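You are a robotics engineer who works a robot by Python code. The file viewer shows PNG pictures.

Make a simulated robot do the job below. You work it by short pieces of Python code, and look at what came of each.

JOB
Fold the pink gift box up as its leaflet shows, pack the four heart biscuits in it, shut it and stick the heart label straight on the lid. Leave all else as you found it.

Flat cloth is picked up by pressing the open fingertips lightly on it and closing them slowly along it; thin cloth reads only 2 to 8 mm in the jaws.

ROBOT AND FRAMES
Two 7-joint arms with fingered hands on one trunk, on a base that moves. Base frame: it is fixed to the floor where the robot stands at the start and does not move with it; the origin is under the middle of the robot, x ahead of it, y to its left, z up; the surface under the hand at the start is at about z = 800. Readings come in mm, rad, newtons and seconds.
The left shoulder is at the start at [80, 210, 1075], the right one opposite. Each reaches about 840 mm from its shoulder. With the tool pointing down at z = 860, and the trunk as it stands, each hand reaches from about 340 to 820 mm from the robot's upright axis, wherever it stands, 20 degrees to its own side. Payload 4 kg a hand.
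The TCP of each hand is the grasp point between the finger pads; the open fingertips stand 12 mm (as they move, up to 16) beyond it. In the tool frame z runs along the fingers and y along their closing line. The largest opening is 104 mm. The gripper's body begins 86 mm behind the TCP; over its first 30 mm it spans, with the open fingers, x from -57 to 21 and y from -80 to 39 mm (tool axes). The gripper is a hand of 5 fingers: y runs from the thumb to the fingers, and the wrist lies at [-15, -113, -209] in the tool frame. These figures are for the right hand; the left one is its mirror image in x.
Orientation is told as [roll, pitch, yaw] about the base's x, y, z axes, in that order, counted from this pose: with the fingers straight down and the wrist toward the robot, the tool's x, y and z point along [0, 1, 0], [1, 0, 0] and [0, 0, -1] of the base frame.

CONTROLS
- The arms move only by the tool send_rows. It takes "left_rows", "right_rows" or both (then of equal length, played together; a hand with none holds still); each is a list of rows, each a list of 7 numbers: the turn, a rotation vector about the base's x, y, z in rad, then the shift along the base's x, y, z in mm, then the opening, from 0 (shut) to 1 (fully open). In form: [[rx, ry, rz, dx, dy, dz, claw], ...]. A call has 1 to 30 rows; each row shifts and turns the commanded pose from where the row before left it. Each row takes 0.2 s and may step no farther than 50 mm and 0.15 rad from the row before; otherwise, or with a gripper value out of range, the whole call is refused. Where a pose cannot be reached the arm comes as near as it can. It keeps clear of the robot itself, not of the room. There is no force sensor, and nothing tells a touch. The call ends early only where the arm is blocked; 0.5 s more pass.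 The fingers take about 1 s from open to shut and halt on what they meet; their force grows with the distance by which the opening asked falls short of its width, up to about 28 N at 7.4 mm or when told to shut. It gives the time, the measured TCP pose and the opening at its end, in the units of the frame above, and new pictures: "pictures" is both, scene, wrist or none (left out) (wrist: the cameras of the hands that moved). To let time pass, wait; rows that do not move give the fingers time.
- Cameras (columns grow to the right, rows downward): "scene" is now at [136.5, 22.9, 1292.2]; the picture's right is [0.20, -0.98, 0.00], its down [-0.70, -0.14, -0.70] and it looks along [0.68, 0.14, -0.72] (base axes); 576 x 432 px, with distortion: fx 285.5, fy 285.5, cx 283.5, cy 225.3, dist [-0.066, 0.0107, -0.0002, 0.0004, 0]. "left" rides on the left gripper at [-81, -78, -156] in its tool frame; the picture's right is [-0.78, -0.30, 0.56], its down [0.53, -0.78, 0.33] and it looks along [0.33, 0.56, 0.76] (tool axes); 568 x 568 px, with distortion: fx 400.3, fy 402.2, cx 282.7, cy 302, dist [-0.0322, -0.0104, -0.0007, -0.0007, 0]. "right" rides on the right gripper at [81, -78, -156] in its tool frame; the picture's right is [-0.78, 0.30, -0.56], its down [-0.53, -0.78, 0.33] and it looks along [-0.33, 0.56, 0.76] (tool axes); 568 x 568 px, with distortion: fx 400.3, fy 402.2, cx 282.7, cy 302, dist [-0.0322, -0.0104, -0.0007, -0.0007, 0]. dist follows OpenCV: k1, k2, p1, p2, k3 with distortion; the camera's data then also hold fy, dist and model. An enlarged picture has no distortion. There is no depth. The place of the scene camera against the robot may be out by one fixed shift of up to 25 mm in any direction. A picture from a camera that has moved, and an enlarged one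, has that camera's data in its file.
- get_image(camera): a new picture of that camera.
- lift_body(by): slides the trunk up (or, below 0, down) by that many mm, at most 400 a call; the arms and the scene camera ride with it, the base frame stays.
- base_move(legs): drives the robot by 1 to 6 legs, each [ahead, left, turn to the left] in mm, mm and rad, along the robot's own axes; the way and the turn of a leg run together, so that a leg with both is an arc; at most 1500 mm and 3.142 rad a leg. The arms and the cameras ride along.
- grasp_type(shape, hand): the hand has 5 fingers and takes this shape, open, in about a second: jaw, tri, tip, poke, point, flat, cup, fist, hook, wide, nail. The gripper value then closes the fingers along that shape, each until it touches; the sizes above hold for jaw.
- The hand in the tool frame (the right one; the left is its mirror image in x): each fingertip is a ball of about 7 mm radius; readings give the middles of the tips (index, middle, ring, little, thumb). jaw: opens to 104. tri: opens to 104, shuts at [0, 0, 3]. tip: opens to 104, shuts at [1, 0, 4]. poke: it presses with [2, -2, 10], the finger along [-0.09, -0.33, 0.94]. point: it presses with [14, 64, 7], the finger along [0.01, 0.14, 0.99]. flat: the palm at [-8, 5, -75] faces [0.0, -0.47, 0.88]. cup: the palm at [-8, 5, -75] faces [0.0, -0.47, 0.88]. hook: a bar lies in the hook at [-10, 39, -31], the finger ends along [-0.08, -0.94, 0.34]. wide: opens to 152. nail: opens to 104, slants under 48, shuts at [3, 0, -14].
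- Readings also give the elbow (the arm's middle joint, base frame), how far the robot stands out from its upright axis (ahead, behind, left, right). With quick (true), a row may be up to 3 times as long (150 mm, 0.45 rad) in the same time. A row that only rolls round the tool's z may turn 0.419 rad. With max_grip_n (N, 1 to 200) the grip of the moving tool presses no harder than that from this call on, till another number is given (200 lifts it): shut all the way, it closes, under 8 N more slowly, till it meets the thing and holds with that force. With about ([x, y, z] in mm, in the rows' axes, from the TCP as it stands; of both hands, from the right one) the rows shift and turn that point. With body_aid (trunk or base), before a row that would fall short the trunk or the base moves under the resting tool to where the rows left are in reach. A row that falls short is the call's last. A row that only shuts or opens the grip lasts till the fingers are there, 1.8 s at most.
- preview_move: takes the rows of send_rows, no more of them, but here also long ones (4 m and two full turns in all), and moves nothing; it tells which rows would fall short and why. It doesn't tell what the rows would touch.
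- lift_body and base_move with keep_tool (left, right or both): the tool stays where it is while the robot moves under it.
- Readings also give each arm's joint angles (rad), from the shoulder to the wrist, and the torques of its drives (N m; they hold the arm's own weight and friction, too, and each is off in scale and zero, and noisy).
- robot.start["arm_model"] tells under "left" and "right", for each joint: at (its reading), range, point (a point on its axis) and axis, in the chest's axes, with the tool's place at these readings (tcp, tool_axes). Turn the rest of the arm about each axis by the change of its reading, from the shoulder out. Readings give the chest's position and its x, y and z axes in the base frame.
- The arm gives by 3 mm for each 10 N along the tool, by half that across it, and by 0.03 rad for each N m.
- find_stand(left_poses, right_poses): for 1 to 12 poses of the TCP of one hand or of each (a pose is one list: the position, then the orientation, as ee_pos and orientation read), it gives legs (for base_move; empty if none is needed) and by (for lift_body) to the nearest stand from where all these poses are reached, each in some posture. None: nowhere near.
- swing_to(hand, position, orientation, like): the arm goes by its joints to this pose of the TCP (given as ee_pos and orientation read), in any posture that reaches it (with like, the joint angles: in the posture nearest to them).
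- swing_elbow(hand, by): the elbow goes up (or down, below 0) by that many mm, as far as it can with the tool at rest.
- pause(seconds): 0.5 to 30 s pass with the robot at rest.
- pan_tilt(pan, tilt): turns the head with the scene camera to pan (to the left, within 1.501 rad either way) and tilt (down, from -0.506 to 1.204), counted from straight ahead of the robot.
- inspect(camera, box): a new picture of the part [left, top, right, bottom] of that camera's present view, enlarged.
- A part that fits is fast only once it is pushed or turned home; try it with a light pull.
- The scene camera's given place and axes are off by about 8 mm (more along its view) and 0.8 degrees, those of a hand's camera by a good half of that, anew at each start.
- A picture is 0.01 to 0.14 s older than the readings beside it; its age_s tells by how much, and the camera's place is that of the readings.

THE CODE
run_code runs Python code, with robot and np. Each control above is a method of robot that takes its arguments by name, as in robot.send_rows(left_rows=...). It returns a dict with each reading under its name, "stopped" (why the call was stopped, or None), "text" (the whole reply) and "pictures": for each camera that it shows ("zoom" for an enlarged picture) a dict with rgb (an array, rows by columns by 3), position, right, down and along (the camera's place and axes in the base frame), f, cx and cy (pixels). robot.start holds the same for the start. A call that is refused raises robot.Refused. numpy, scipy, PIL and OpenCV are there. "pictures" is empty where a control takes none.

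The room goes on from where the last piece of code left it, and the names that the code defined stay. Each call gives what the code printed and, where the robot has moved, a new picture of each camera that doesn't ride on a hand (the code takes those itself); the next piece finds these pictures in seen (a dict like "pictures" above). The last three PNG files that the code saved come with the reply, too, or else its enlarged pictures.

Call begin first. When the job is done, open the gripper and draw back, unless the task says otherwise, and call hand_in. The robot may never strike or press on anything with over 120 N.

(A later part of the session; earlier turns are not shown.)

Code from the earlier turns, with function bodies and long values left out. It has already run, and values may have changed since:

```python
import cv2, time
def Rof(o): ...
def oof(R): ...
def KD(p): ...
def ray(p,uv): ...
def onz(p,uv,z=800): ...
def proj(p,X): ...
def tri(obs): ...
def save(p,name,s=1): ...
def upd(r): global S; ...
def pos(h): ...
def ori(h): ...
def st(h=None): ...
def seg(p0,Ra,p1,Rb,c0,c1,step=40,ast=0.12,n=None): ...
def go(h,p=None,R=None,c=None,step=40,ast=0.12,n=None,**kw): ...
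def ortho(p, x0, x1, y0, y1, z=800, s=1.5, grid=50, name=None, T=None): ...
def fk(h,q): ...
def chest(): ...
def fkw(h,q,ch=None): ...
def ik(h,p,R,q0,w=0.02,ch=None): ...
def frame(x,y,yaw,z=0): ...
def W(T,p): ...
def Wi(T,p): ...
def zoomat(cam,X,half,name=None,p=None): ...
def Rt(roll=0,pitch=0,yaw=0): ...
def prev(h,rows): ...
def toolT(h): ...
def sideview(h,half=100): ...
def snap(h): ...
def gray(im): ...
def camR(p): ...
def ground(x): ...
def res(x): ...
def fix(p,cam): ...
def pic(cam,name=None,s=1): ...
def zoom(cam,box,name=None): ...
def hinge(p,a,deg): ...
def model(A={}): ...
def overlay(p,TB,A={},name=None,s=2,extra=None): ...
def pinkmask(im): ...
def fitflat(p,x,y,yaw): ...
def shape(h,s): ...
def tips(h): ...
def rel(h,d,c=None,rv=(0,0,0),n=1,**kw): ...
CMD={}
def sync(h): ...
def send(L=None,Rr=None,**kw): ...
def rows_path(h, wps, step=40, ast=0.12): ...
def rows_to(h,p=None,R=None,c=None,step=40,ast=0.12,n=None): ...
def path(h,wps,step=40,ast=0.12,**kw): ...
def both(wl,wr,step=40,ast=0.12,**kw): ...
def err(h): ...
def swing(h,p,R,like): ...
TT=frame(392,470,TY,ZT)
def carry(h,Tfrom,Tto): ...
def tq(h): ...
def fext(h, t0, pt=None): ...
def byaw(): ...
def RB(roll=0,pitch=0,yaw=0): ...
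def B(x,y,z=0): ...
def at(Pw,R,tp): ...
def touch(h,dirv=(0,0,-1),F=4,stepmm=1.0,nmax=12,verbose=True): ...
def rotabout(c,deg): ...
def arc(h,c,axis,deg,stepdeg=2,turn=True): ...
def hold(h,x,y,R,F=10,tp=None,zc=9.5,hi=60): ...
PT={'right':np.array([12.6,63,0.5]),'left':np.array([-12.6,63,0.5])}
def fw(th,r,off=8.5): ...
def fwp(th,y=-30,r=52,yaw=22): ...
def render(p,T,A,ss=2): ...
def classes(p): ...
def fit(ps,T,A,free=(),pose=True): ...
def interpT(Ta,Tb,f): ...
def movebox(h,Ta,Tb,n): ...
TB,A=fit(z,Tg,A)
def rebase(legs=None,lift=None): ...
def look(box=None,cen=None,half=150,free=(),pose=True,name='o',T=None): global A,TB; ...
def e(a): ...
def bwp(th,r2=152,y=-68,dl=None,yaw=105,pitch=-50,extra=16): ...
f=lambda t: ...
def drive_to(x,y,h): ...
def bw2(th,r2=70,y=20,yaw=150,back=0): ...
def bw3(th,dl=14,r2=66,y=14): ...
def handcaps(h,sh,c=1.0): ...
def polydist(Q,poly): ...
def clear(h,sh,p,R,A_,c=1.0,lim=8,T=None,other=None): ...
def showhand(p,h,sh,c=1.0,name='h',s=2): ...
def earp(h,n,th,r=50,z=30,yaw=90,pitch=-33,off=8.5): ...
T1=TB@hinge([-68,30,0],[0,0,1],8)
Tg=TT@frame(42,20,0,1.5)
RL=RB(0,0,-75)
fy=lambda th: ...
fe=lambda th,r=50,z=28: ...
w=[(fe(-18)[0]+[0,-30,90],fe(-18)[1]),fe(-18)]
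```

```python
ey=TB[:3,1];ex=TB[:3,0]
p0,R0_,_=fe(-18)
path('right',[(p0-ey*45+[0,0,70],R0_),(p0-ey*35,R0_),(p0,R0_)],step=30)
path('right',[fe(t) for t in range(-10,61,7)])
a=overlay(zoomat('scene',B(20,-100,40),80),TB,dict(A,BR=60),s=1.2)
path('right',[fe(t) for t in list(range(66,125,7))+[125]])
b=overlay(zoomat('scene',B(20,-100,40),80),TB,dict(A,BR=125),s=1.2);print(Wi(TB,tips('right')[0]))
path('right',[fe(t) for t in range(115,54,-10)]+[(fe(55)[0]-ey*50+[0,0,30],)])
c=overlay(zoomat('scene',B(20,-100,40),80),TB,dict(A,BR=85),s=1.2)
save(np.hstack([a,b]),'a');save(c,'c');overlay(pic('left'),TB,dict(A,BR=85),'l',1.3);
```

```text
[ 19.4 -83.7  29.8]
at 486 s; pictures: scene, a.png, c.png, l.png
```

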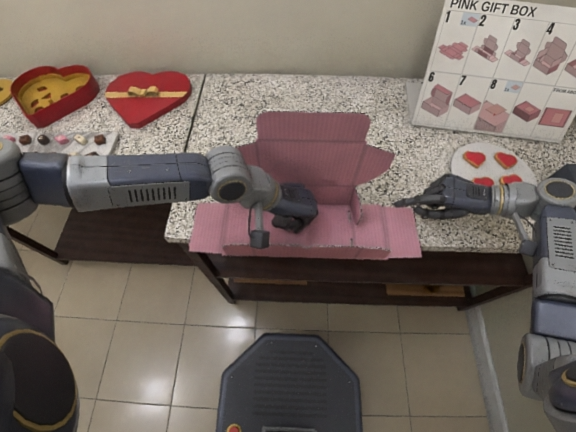

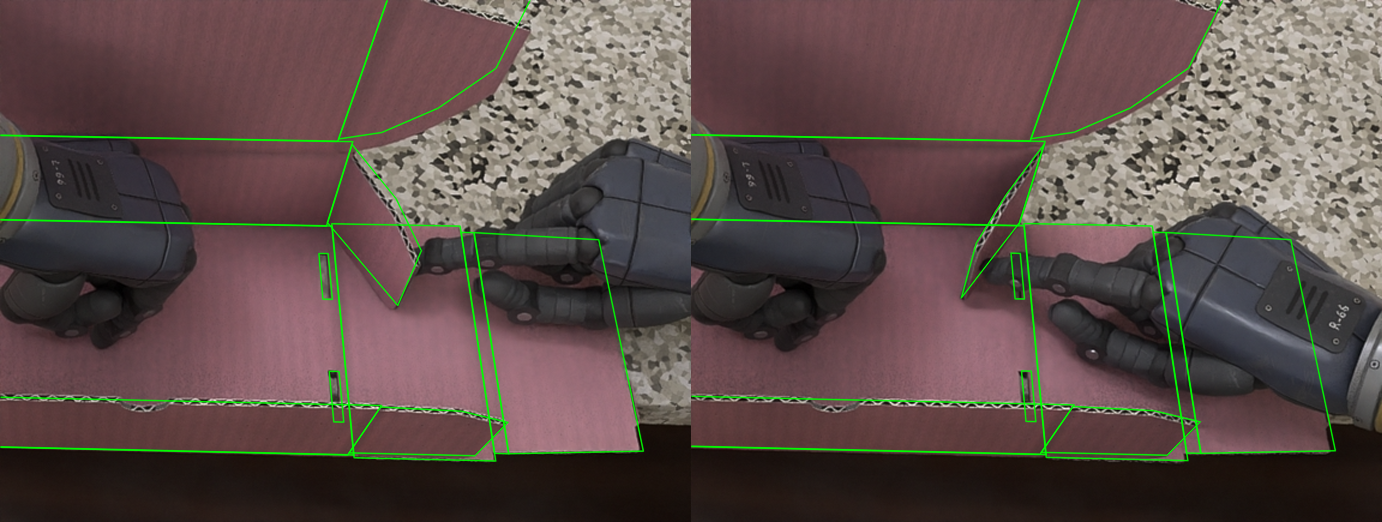

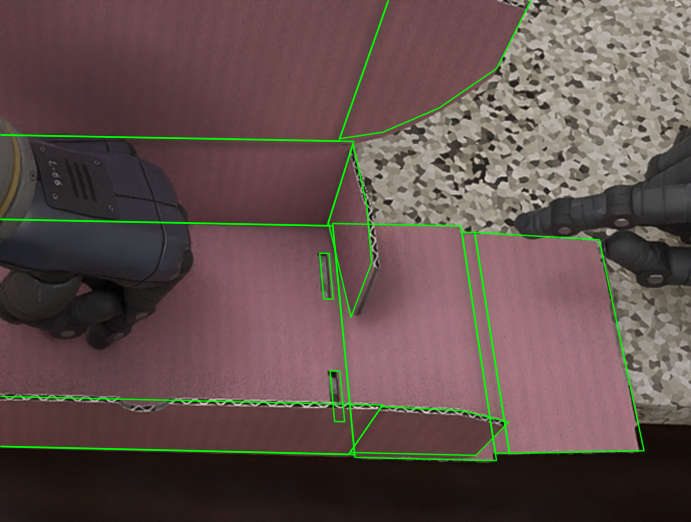

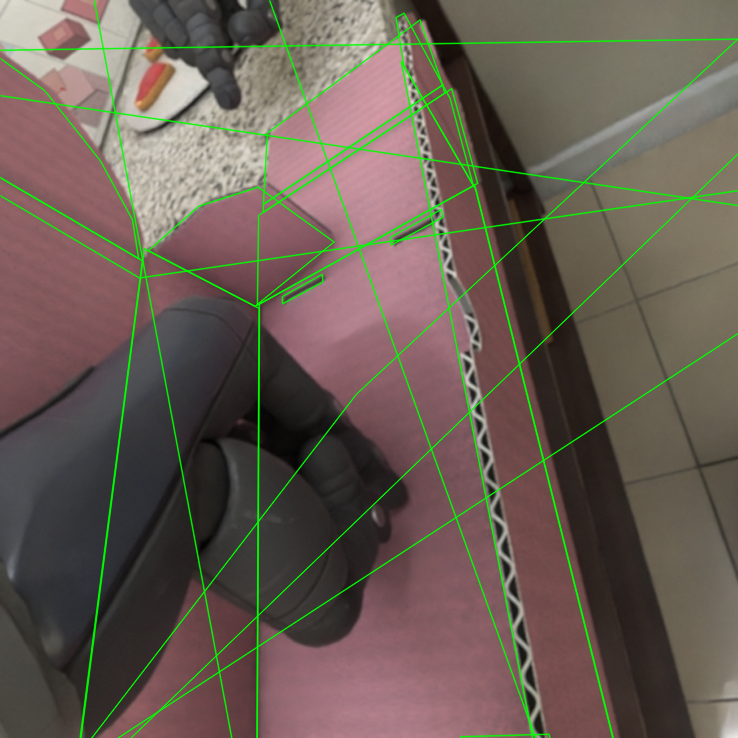

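```python
def overlay(p,TB,A={},name=None,s=2,extra=None,only=None):
    im=cv2.resize(p['rgb'],None,fx=s,fy=s,interpolation=cv2.INTER_CUBIC);Rm=camR(p)
    for n,pts in model(A).items():
        if only and n not in only: continue
        X=pts@TB[:3,:3].T+TB[:3,3]
        for i in range(len(X)):
            Q=np.linspace(X[i],X[(i+1)%len(X)],16);C=(Q-p['position'])@Rm
            ok=(C[:,2]>15)&(np.hypot(C[:,0],C[:,1])<1.5*C[:,2])
            if ok.sum()<2: continue
            uv=np.clip((proj(p,Q[ok])+0.5)*s-0.5,-2e4,2e4)
            cv2.polylines(im,[np.round(uv*8).astype('i')],False,(0,255,0),1,cv2.LINE_AA,3)
    if extra is not None:
        for uv in (proj(p,extra)+0.5)*s-0.5: cv2.circle(im,tuple(int(round(u)) for u in uv),3,(255,255,0),-1)
    if name: save(im,name)
    return im
A['BR']=82
fe=lambda th,r=50,z=28:earp('right','FR',th,yaw=86,r=r,z=z,off=8.5 if th<60 else 7.5)
p0,R0_,_=fe(-18)
path('right',[(p0-ey*45+[0,0,20],R0_),(p0-ey*35,R0_),(p0,R0_)],step=30)
path('right',[fe(t) for t in range(-10,61,7)])
path('right',[fe(t) for t in list(range(66,125,7))+[125]])
b=overlay(zoomat('scene',B(0,-100,40),80),TB,dict(A,FR=125),s=1.2);print(Wi(TB,tips('right')[0]))
path('right',[fe(t) for t in range(115,54,-10)]+[(fe(55)[0]-ey*70+[0,0,60],)])
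c=overlay(zoomat('scene',B(0,-100,40),80),TB,dict(A,FR=82),s=1.2)
save(np.hstack([b,c]),'a');
```

```text
[-24.8 -83.   29.6]
at 496 s; pictures: scene, a.png
```

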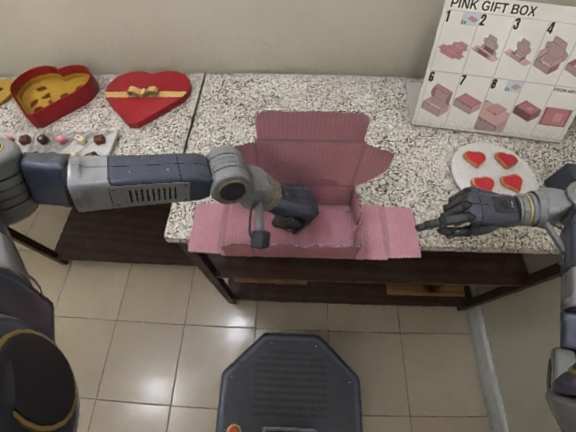

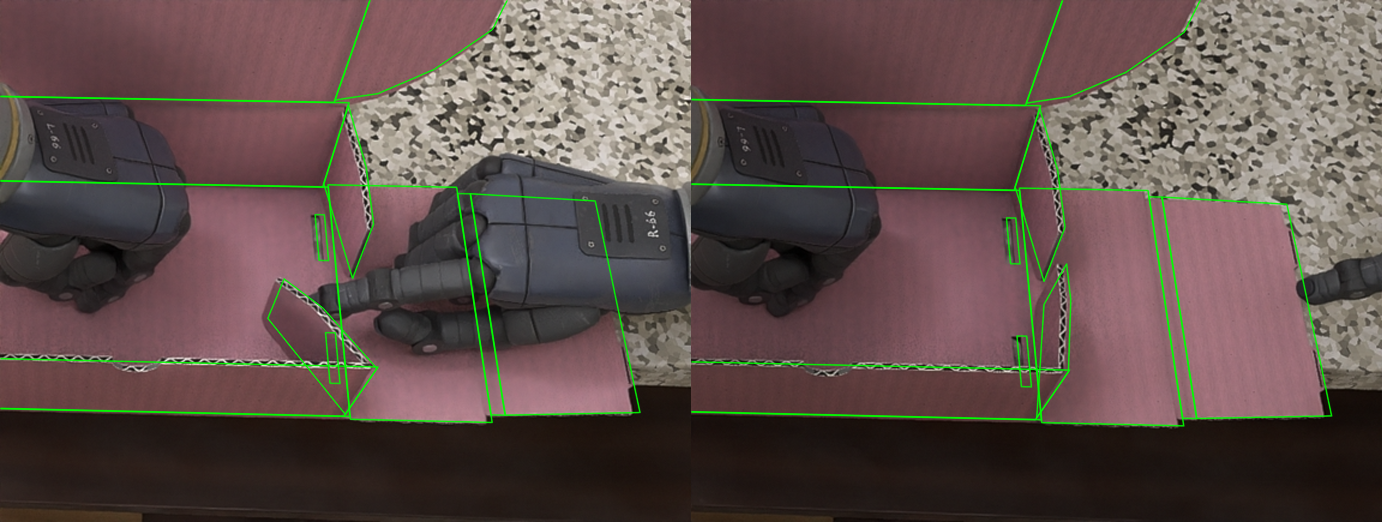

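```python
A['FR']=85
path('left',[(CMD['left'][0]+[0,0,100],),(B(-60,260,150),RB(0,-25,-75))])
go('right',B(-60,-260,160),RB(0,0,75))
shape('right','poke');shape('left','point')
z=look(cen=B(0,0,60),half=200,name=None)
RR=RB(0,0,75)
go('right',at(B(-10,-40,130),RR,[1,0,3]),RR)
hold('right',-10,-20,RR,F=9)
ey=TB[:3,1];ex=TB[:3,0]
fe=lambda th,r=50,z=28:earp('left','BL',th,yaw=-fy(th),r=r,z=z)
p0,R0_,_=fe(-18)
w=[(p0+ey*45+[0,0,70],R0_),(p0+ey*35,R0_),(p0,R0_)]
print(prev('left',rows_path('left',w+[fe(t) for t in range(0,131,10)])))
```

```text
pose [422.5 496.4] 6.13 {} 1683
0 [417.3 475.2 814.4] [ 1.2 -1.2 -1.4] [-0.1 -0.5  0.8]
1 [417.3 475.2 813.1] [ 1.  -0.9 -0.5] [ 0.1 -0.1  0.7]
2 [417.3 475.2 811.8] [ 1.5 -0.8  0.9] [-0.4  0.9  0.8]
3 [417.3 475.2 810.5] [ 1.6 -0.7  2.3] [-0.4  0.4  6.1]
4 [417.3 475.2 809.2] [ 1.2 -0.6  3.7] [0.5 1.4 7.4]
5 [417.3 475.2 807.9] [ 1.2 -0.2  4.9] [1.9 1.8 9.5]
every row is in reach
left fingertips at the last pose, as now bent (base frame): [[436.0, 579.0, 827.0], [397.0, 662.0, 841.0], [405.0, 676.0, 845.0], [412.0, 686.0, 848.0], [407.0, 608.0, 836.0]]
at 511 s; pictures: scene, 544_zoom.png
```

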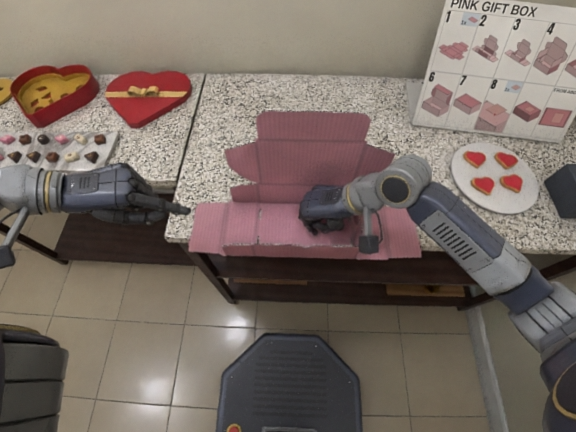

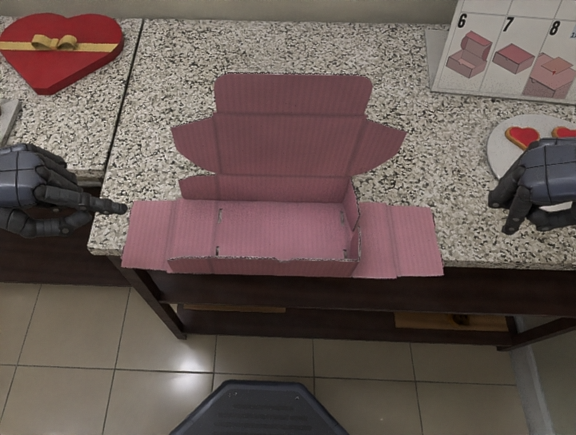

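```python
path('left',w,step=30)
path('left',[fe(t) for t in list(range(-10,125,7))+[126]])
a=overlay(zoomat('scene',B(0,100,40),80),TB,dict(A,BL=125),s=1.2);print(Wi(TB,tips('left')[0]))
path('left',[fe(t) for t in range(115,54,-10)]+[(fe(55)[0]+ey*50+[0,0,30],)])
A['BL']=82
fe=lambda th,r=50,z=28:earp('left','FL',th,yaw=-86,r=r,z=z,off=8.5 if th<60 else 7.5)
p0,R0_,_=fe(-18)
path('left',[(p0+ey*45+[0,0,20],R0_),(p0+ey*35,R0_),(p0,R0_)],step=30)
path('left',[fe(t) for t in list(range(-10,124,7))])
b=overlay(zoomat('scene',B(0,100,40),80),TB,dict(A,FL=123),s=1.2);print(Wi(TB,tips('left')[0]))
path('left',[fe(t) for t in range(115,54,-10)]+[(fe(55)[0]+ey*110+[0,0,80],)])
A['FL']=82
save(np.hstack([a,b]),'a');overlay(zoomat('scene',B(0,40,40),130),TB,A,'c');
```

```text
[21.2 81.8 31. ]
[-20.9  86.5  27.2]
at 531 s; pictures: scene, a.png, c.png
```

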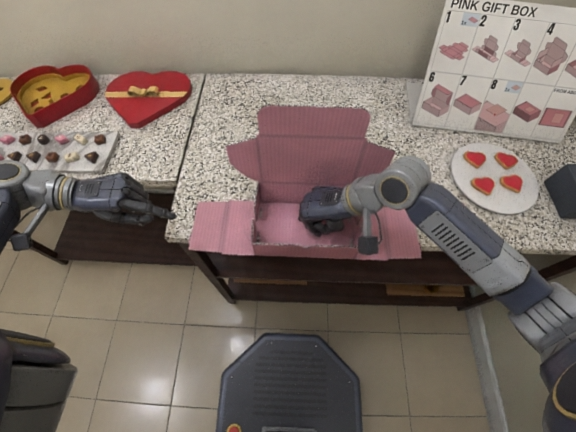

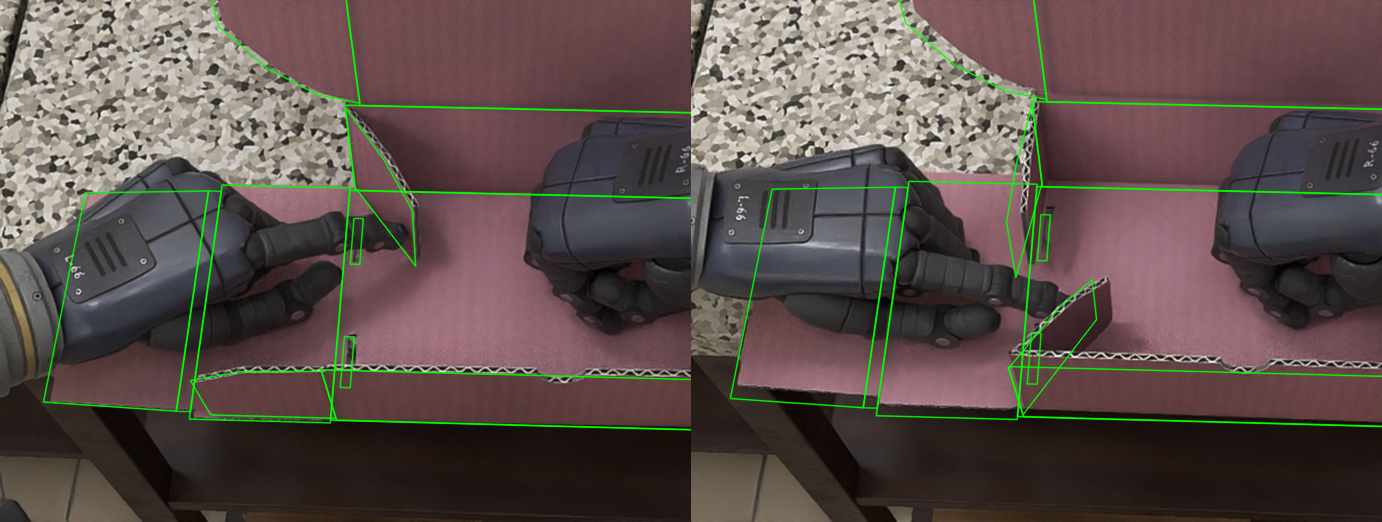

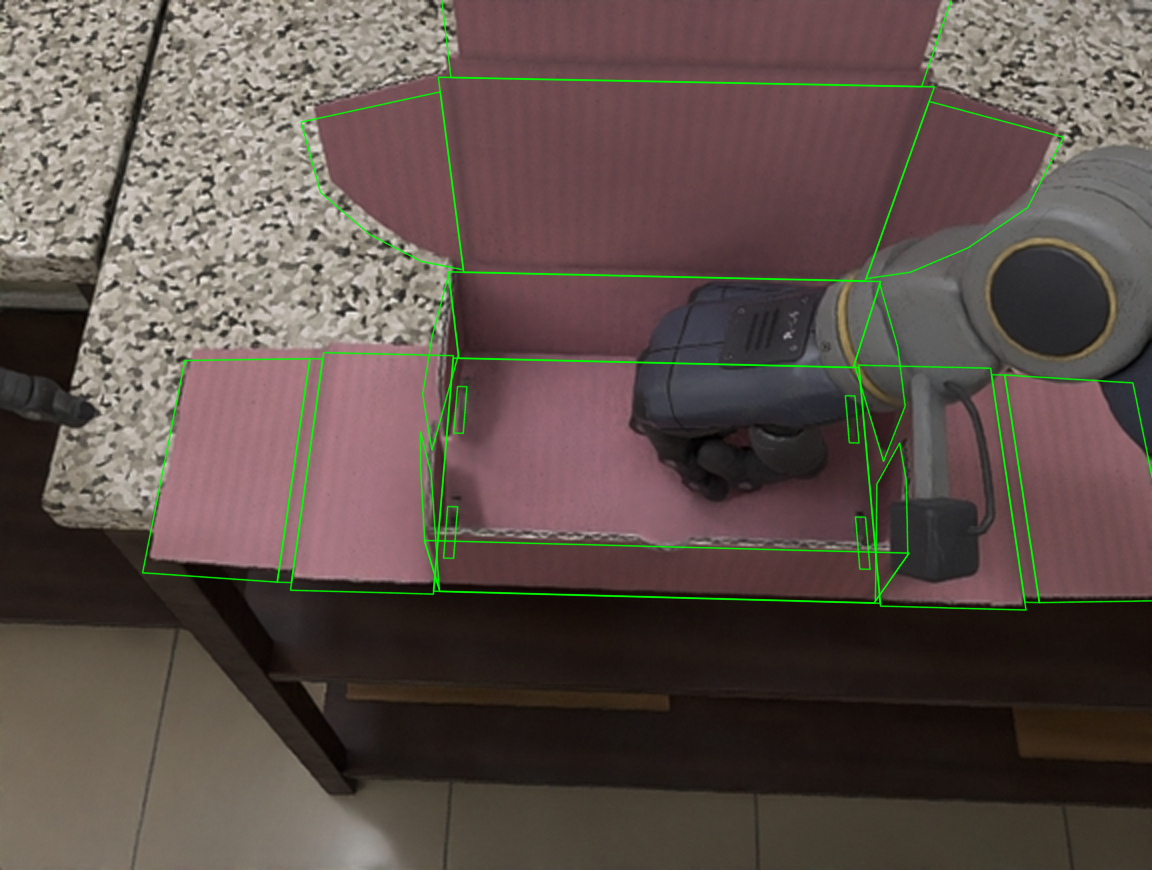

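```python
A.update(BL=87,FL=86,F=90)
z=look(cen=B(0,0,60),half=190,free=['B','lid'],name=None)
save(np.hstack([overlay(zoomat('scene',B(0,100,40),60),TB,A,s=1.3),cv2.resize(zoomat('scene',B(0,100,40),60)['rgb'],None,fx=1.3,fy=1.3)]),'a')
p=pic('right');overlay(p,TB,A,'r',1.5);print(Wi(TT,TB[:3,3]))
```

```text
pose [426.3 496. ] 5.57 {'B': 80.6, 'lid': 7.4} 1739
[36.5 22.8  1.5]
at 531 s; pictures: a.png, r.png
```

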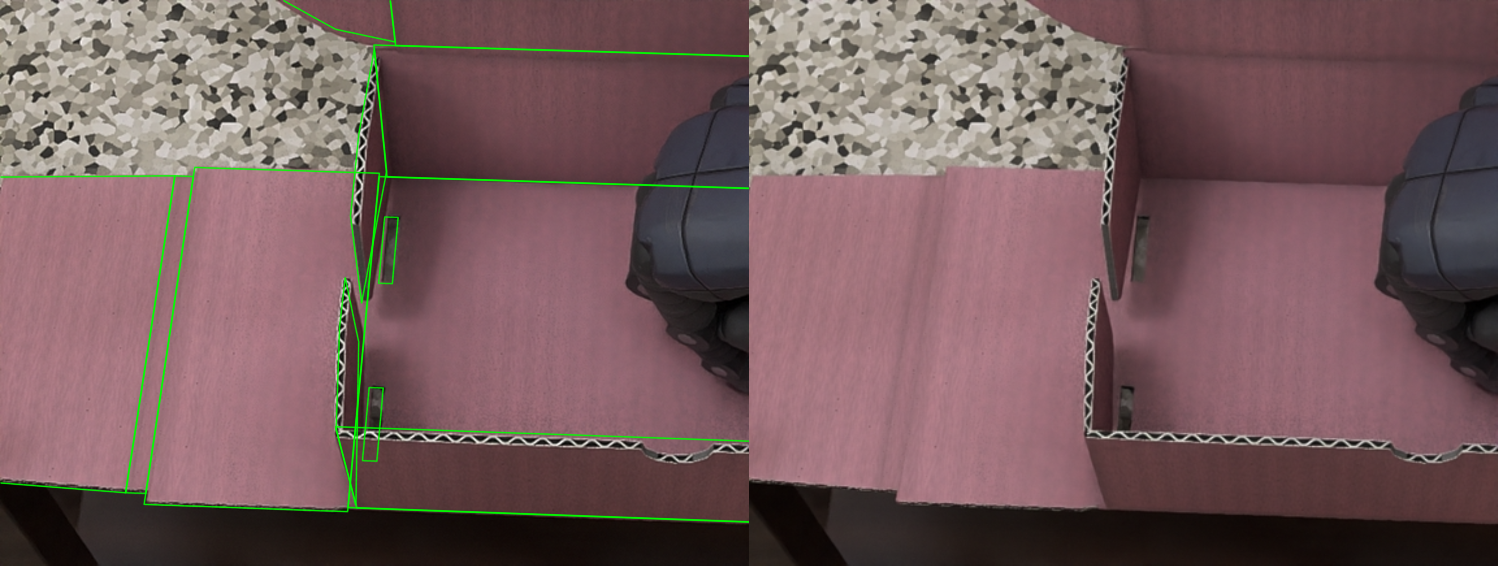

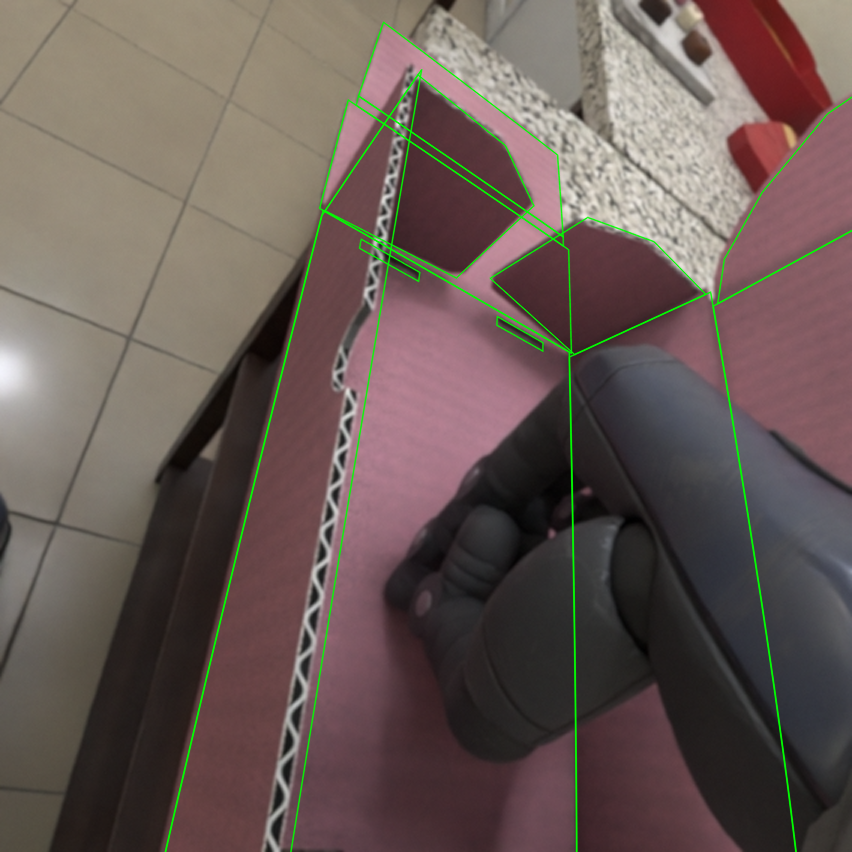

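```python
A.update(F=87,B=82,lid=6,BL=86,FL=85)
def wingpt(Sa,psi,rho,off):
    q=np.array([108.5,0])+70*e(Sa)+7*e(Sa+psi/2)+rho*e(Sa+psi)+off*e(Sa+psi-90)
    return q
def wp(h,Sa,psi,rho,x,yaw,pitch,extra=0):
    t=1 if h=='left' else -1;q=wingpt(Sa,psi,rho,8.5)-[0,extra]
    R=RB(0,pitch,-t*yaw);return (at(B(x,t*q[0],q[1]),R,PT[h]),R,None)
def stage1(h):
    out=[]
    for Sa in list(range(-3,90,5))+[90]:
        psi=0.6*np.clip(Sa,0,35)
        out.append((Sa,psi,wp(h,Sa,psi,np.interp(Sa,[30,90],[30,40]),np.interp(Sa,[25,70],[-50,-20]),np.interp(Sa,[20,75],[35,80]),np.interp(Sa,[20,60,90],[-58,-50,-35]),extra=np.interp(Sa,[0,45],[8,0]))))
    for psi in range(28,113,7):
        out.append((90,psi,wp(h,90,psi,np.interp(psi,[21,60],[40,45]),-20,85,np.interp(psi,[21,100],[-35,0]))))
    return out
Rh=('right','poke',CMD['right'][0],CMD['right'][1])
s1=stage1('left')
for Sa,psi,(p,R,_) in s1[::2]: print(Sa,round(psi),clear('left','point',p,R,dict(A,SL=max(Sa,0),IL=psi),other=Rh,lim=6))
p0,R0_,_=s1[0][2];ex=TB[:3,0];ey=TB[:3,1]
w=[(p0-ex*50+ey*30+[0,0,110],R0_),(p0-ex*40+ey*25,R0_),(p0,R0_)]
print(prev('left',rows_path('left',w+[s[2] for s in s1[::3]])))
```

```text
-3 0 IL/idx:4
7 4 IL/idx:-1
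17 10 IL/idx:1
27 16 IL/idx:3
37 21 IL/idx:1
47 21 IL/idx:0
57 21 IL/idx:0
67 21 IL/idx:1
77 21 IL/idx:1
87 21 IL/idx:1
90 28 IL/idx:1
90 42 IL/idx:1
90 56 IL/idx:1
90 70 IL/idx:1
90 84 IL/idx:1
90 98 IL/idx:1
90 112 IL/idx:1
Traceback (most recent call last):
  File "code67", line 22, in <module>
    print(prev('left',rows_path('left',w+[s[2] for s in s1[::3]])))
          ~~~~^^^^^^^^^^^^^^^^^^^^^^^^^^^^^^^^^^^^^^^^^^^^^^^^^^^^
  File "code14", line 6, in prev
    r=robot.preview_move(**{h+'_rows':[[float(x) for x in q] for q in rows]});return r['text']
Refused: the rows must be a list of 1 to 30 entries
at 531 s; pictures: none, as the robot has not moved
```

```python
def pv(h,w):
    t=prev(h,rows_path(h,w,step=1000,ast=3));t=t.split('\n')[0];print(t);return t.startswith('every')
if pv('left',w+[s[2] for s in s1[::3]]):
    path('left',w,step=30);st('left');print(Wi(TB,tips('left')[0]))
    path('left',[s[2] for s in s1[:10]])
    overlay(zoomat('scene',B(0,100,40),110),TB,dict(A,SL=s1[9][0],IL=s1[9][1]),'c');st('left')
```

```text
left hand would fall short: row 1, 2, 3, 4, 5, 6, 7 (row 1: joint 1, 5 at its end (1 is at the shoulder); short by 53.0 mm and 0.489 rad; another posture of the arm reaches the last pose; with body_aid the robot looks for a place from which the rows are in reach)
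at 531 s; pictures: scene
```

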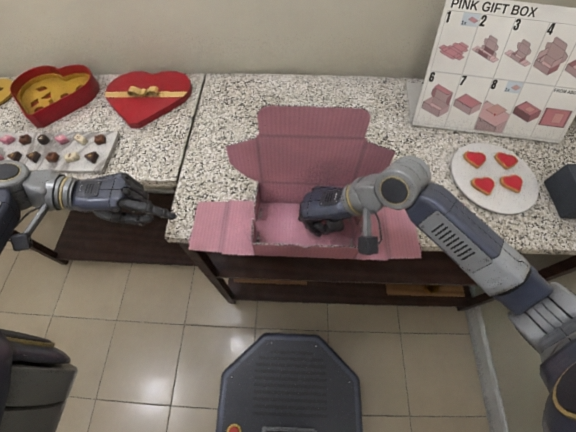

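```python
path('right',[(CMD['right'][0]+[0,0,100],),(B(-40,-200,150),)])
drive_to(-105,460,0.095);r=upd(robot.pan_tilt(pan=0.04,tilt=1.0))
z=look(cen=B(0,0,60),half=170,free=['B','lid'],name='o');print(Wi(TT,TB[:3,3]))
RR=RB(0,0,85)
go('right',at(B(-10,-35,130),RR,[1,0,3]),RR)
hold('right',-10,-33,RR,F=10)
s1=stage1('left');p0,R0_,_=s1[0][2];ex=TB[:3,0];ey=TB[:3,1]
w=[(p0-ex*50+ey*30+[0,0,110],R0_),(p0-ex*40+ey*25,R0_),(p0,R0_)]
st('left');pv('left',w+[s[2] for s in s1[::3]])
```

```text
[-104.5, 458.2, 0.101] [-103.3, 462.6, 1187.9]
pose [426.7 496.2] 5.52 {'B': 81.4, 'lid': 6.3} 1728
[36.9 23.   1.5]
0 [421.9 460.9 813.9] [-0.6  1.6 -0.4] [0.2 0.1 0.3]
1 [421.9 460.9 812.6] [-0.3  1.8  1. ] [ 0.1 -0.   2.4]
2 [421.9 460.9 811.3] [-0.2  2.   2.2] [0.2 0.4 2.6]
3 [421.9 460.9 810. ] [-0.5  2.1  3.3] [-0.3  1.4  5.4]
4 [421.9 460.9 808.7] [-0.5  1.8  4.5] [-0.5  1.3  7.3]
5 [421.9 460.9 807.4] [-0.8  1.2  5.5] [-0.9  1.1  8.9]
6 [421.9 460.9 806.1] [-1.1  1.9  6.1] [-0.8  0.4 12. ]
left [244.2 792.2 876.9] [-0.001, -0.582, -1.388] gap 0.0 q [1.48, 1.05, -1.61, 1.25, 2.3, -1.59, -1.78] elb [-71.7, 936.7, 1038.0]
every row is in reach
at 544 s; pictures: scene, o.png
```

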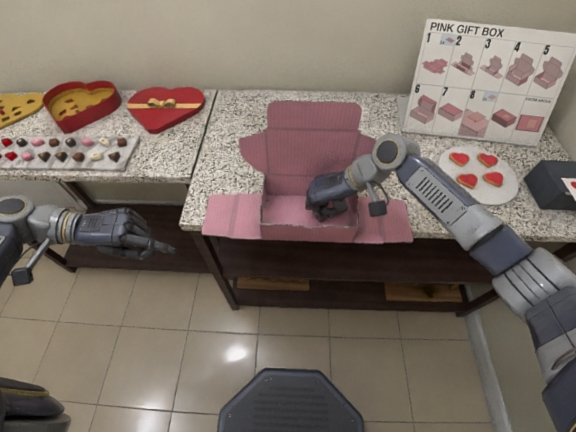

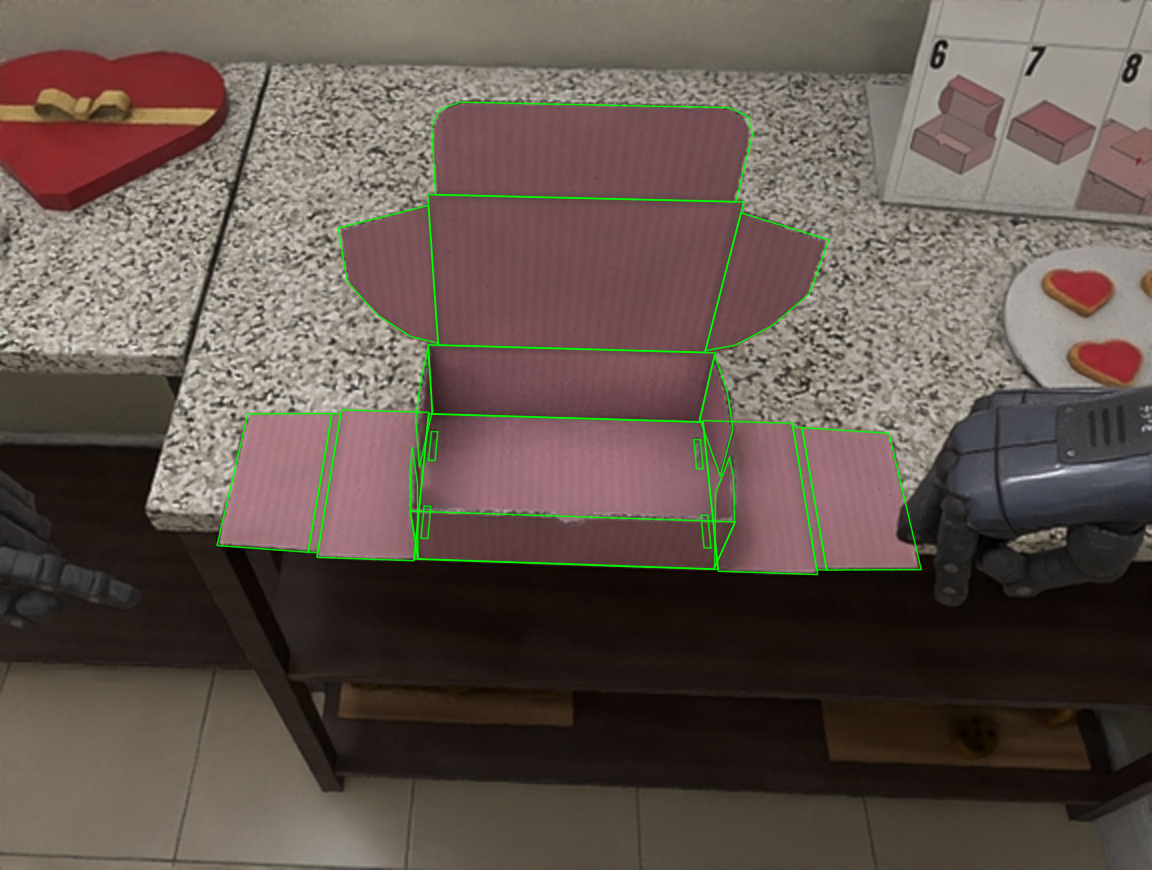

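```python
path('left',w,step=30);print(Wi(TB,tips('left')[0]))
path('left',[s[2] for s in s1[:10]])
a=overlay(zoomat('scene',B(0,100,50),90),TB,dict(A,SL=s1[9][0],IL=s1[9][1]),s=1.3)
path('left',[s[2] for s in s1[10:20]]);print(s1[19][:2])
b=overlay(zoomat('scene',B(0,100,50),90),TB,dict(A,SL=s1[19][0],IL=s1[19][1]),s=1.3)
save(np.hstack([a,b]),'a');overlay(pic('right'),TB,dict(A,SL=90,IL=21),'r',1.5);st('left')
```

```text
[-51.9 216.9 -22. ]
(90, np.float64(21.0))
left [395.8 647.9 884.6] [0.005, -0.608, -1.304] gap 0.0 q [0.81, 0.71, -0.9, 1.17, 1.78, -1.44, -1.45] elb [54.9, 837.9, 950.7]
at 553 s; pictures: scene, a.png, r.png
```

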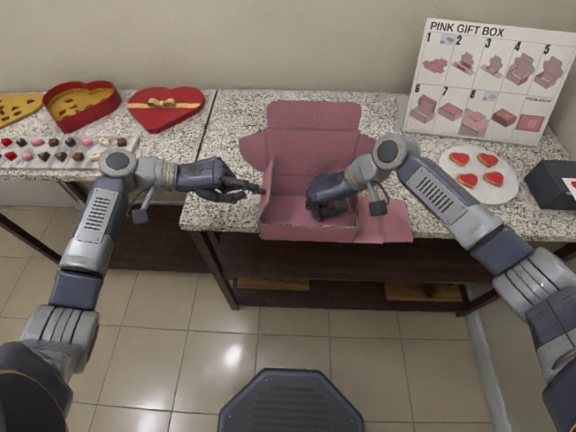

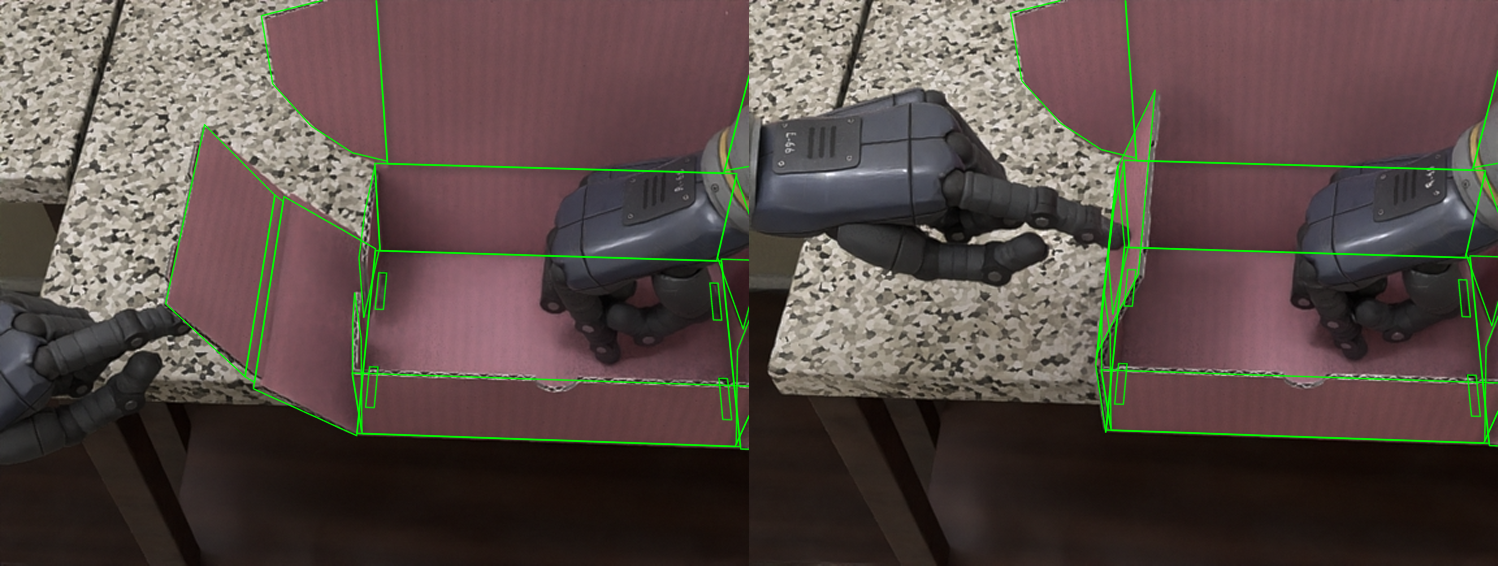

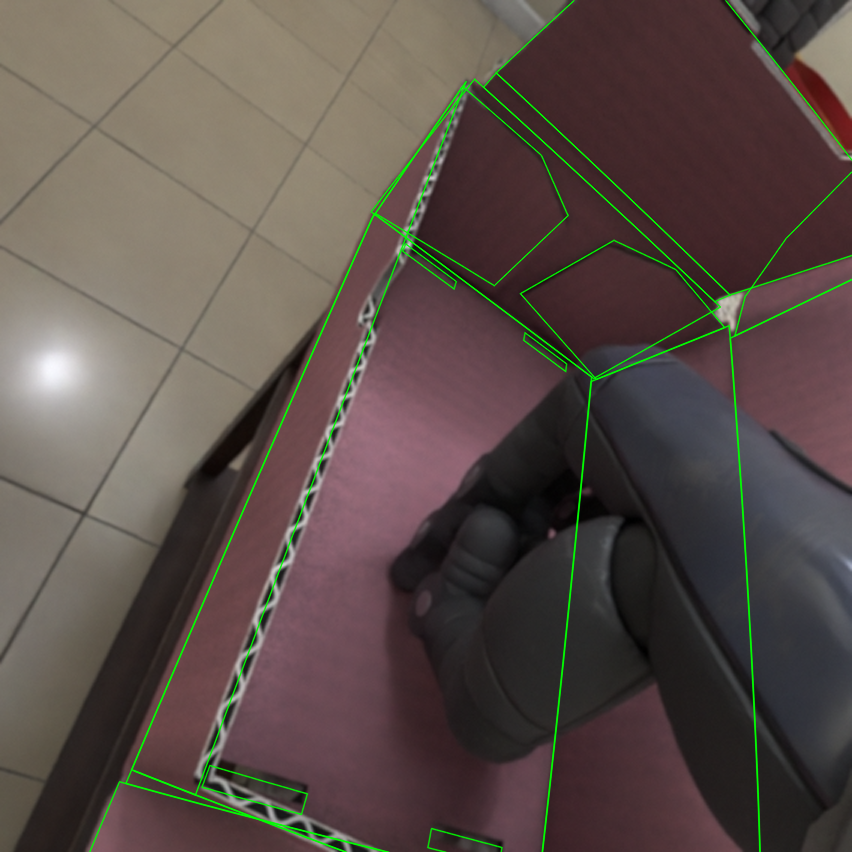

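```python
path('left',[s[2] for s in s1[20:27]]);print(s1[26][:2])
a=overlay(zoomat('scene',B(0,80,50),70),TB,dict(A,SL=90,IL=s1[26][1]),s=1.3)
path('left',[s[2] for s in s1[27:]]);print(s1[-1][:2])
z=zoomat('scene',B(0,80,50),70)
b=overlay(z,TB,dict(A,SL=90,IL=s1[-1][1]),s=1.3)
save(np.hstack([a,b]),'a');save(z,'z',1.5);pic('right','r',1.3);st('left');print(Wi(TB,tips('left')[0]))
```

```text
(90, 70)
(90, 112)
left [402.5 615.9 869.4] [-0.001, -0.005, -1.391] gap 96.1 q [0.6, 0.98, -1.13, 1.27, 1.42, -1.4, -1.02] elb [125.7, 850.1, 1012.3]
[-21.4  58.3  67.2]
at 557 s; pictures: scene, a.png, z.png, r.png
```

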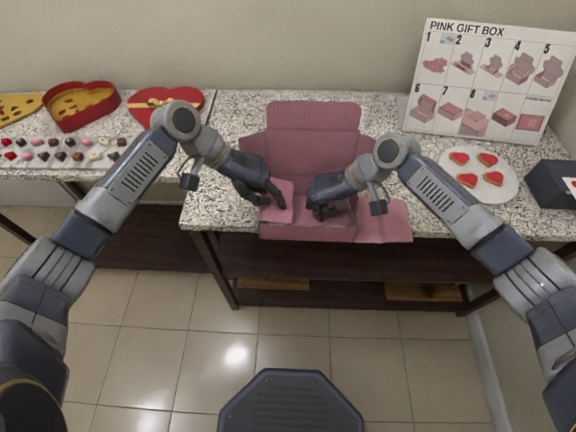

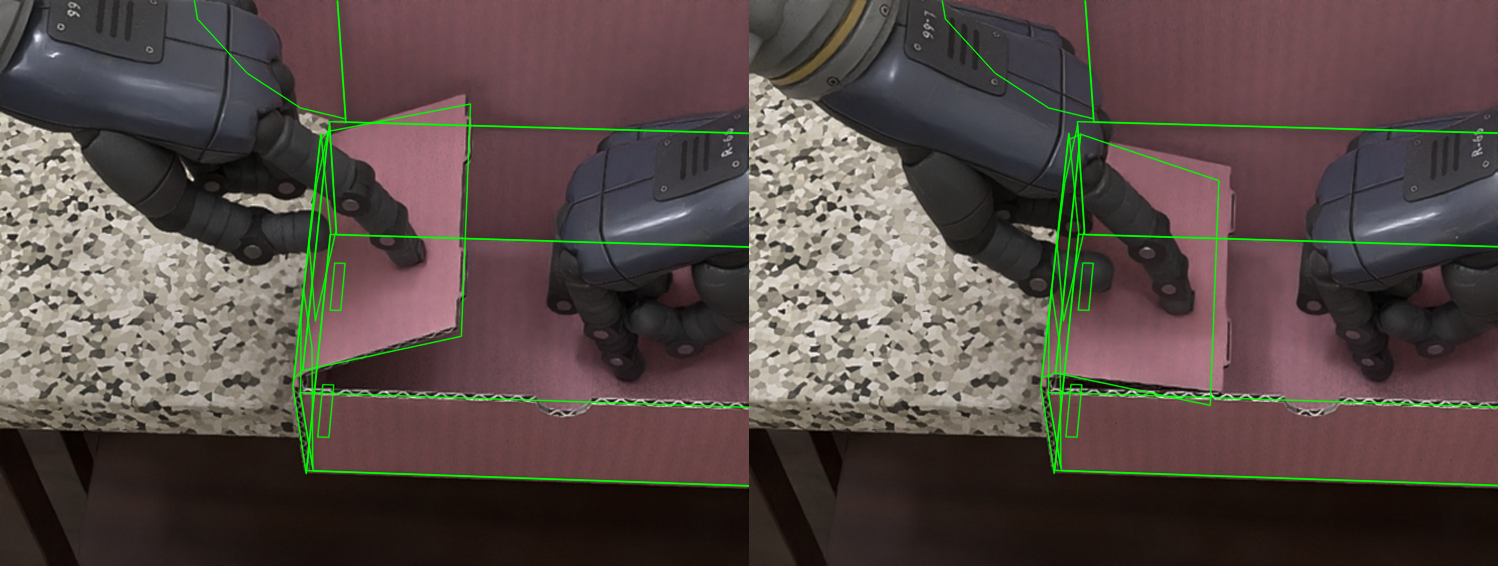

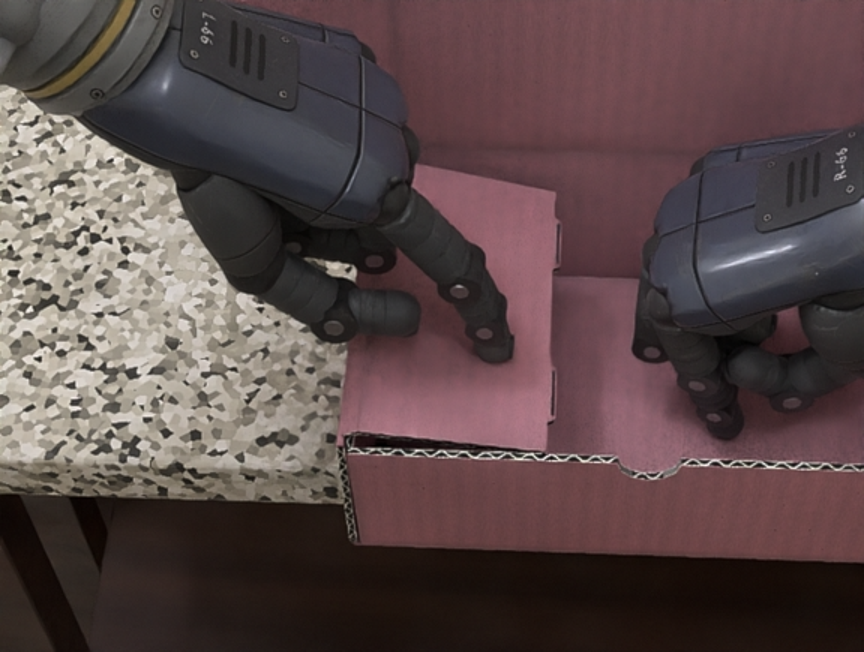

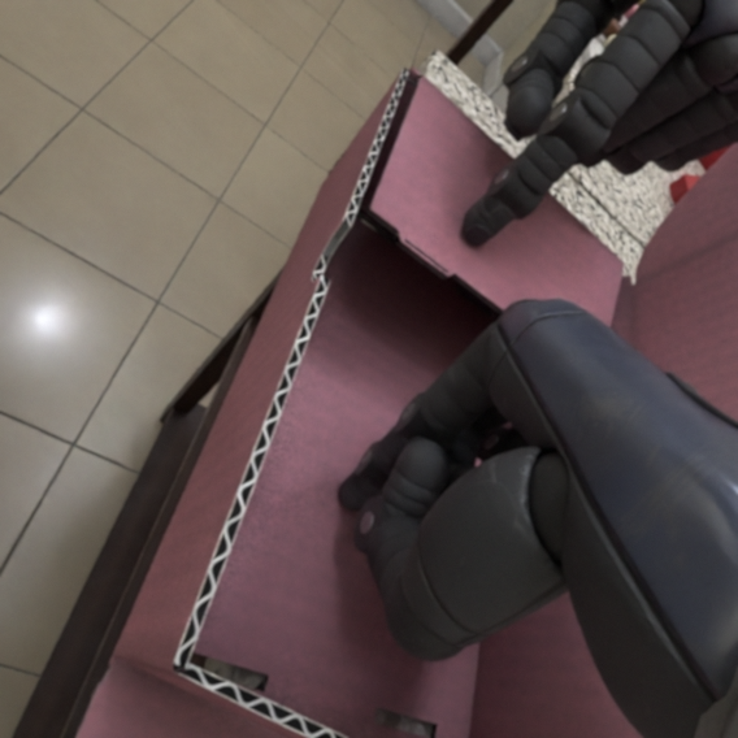

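```python
back=[s[2] for s in s1[::-1] if s[0]>=45][::2]
path('left',back+[(back[-1][0]+ey*50+[0,0,30],)],step=30)
A.update(SL=55,IL=50)
z=zoomat('scene',B(0,110,60),90);overlay(z,TB,A,'z',1.5);p=pic('right');overlay(p,TB,A,'r',1.3);
```

```text
at 561 s; pictures: scene, z.png, r.png
```

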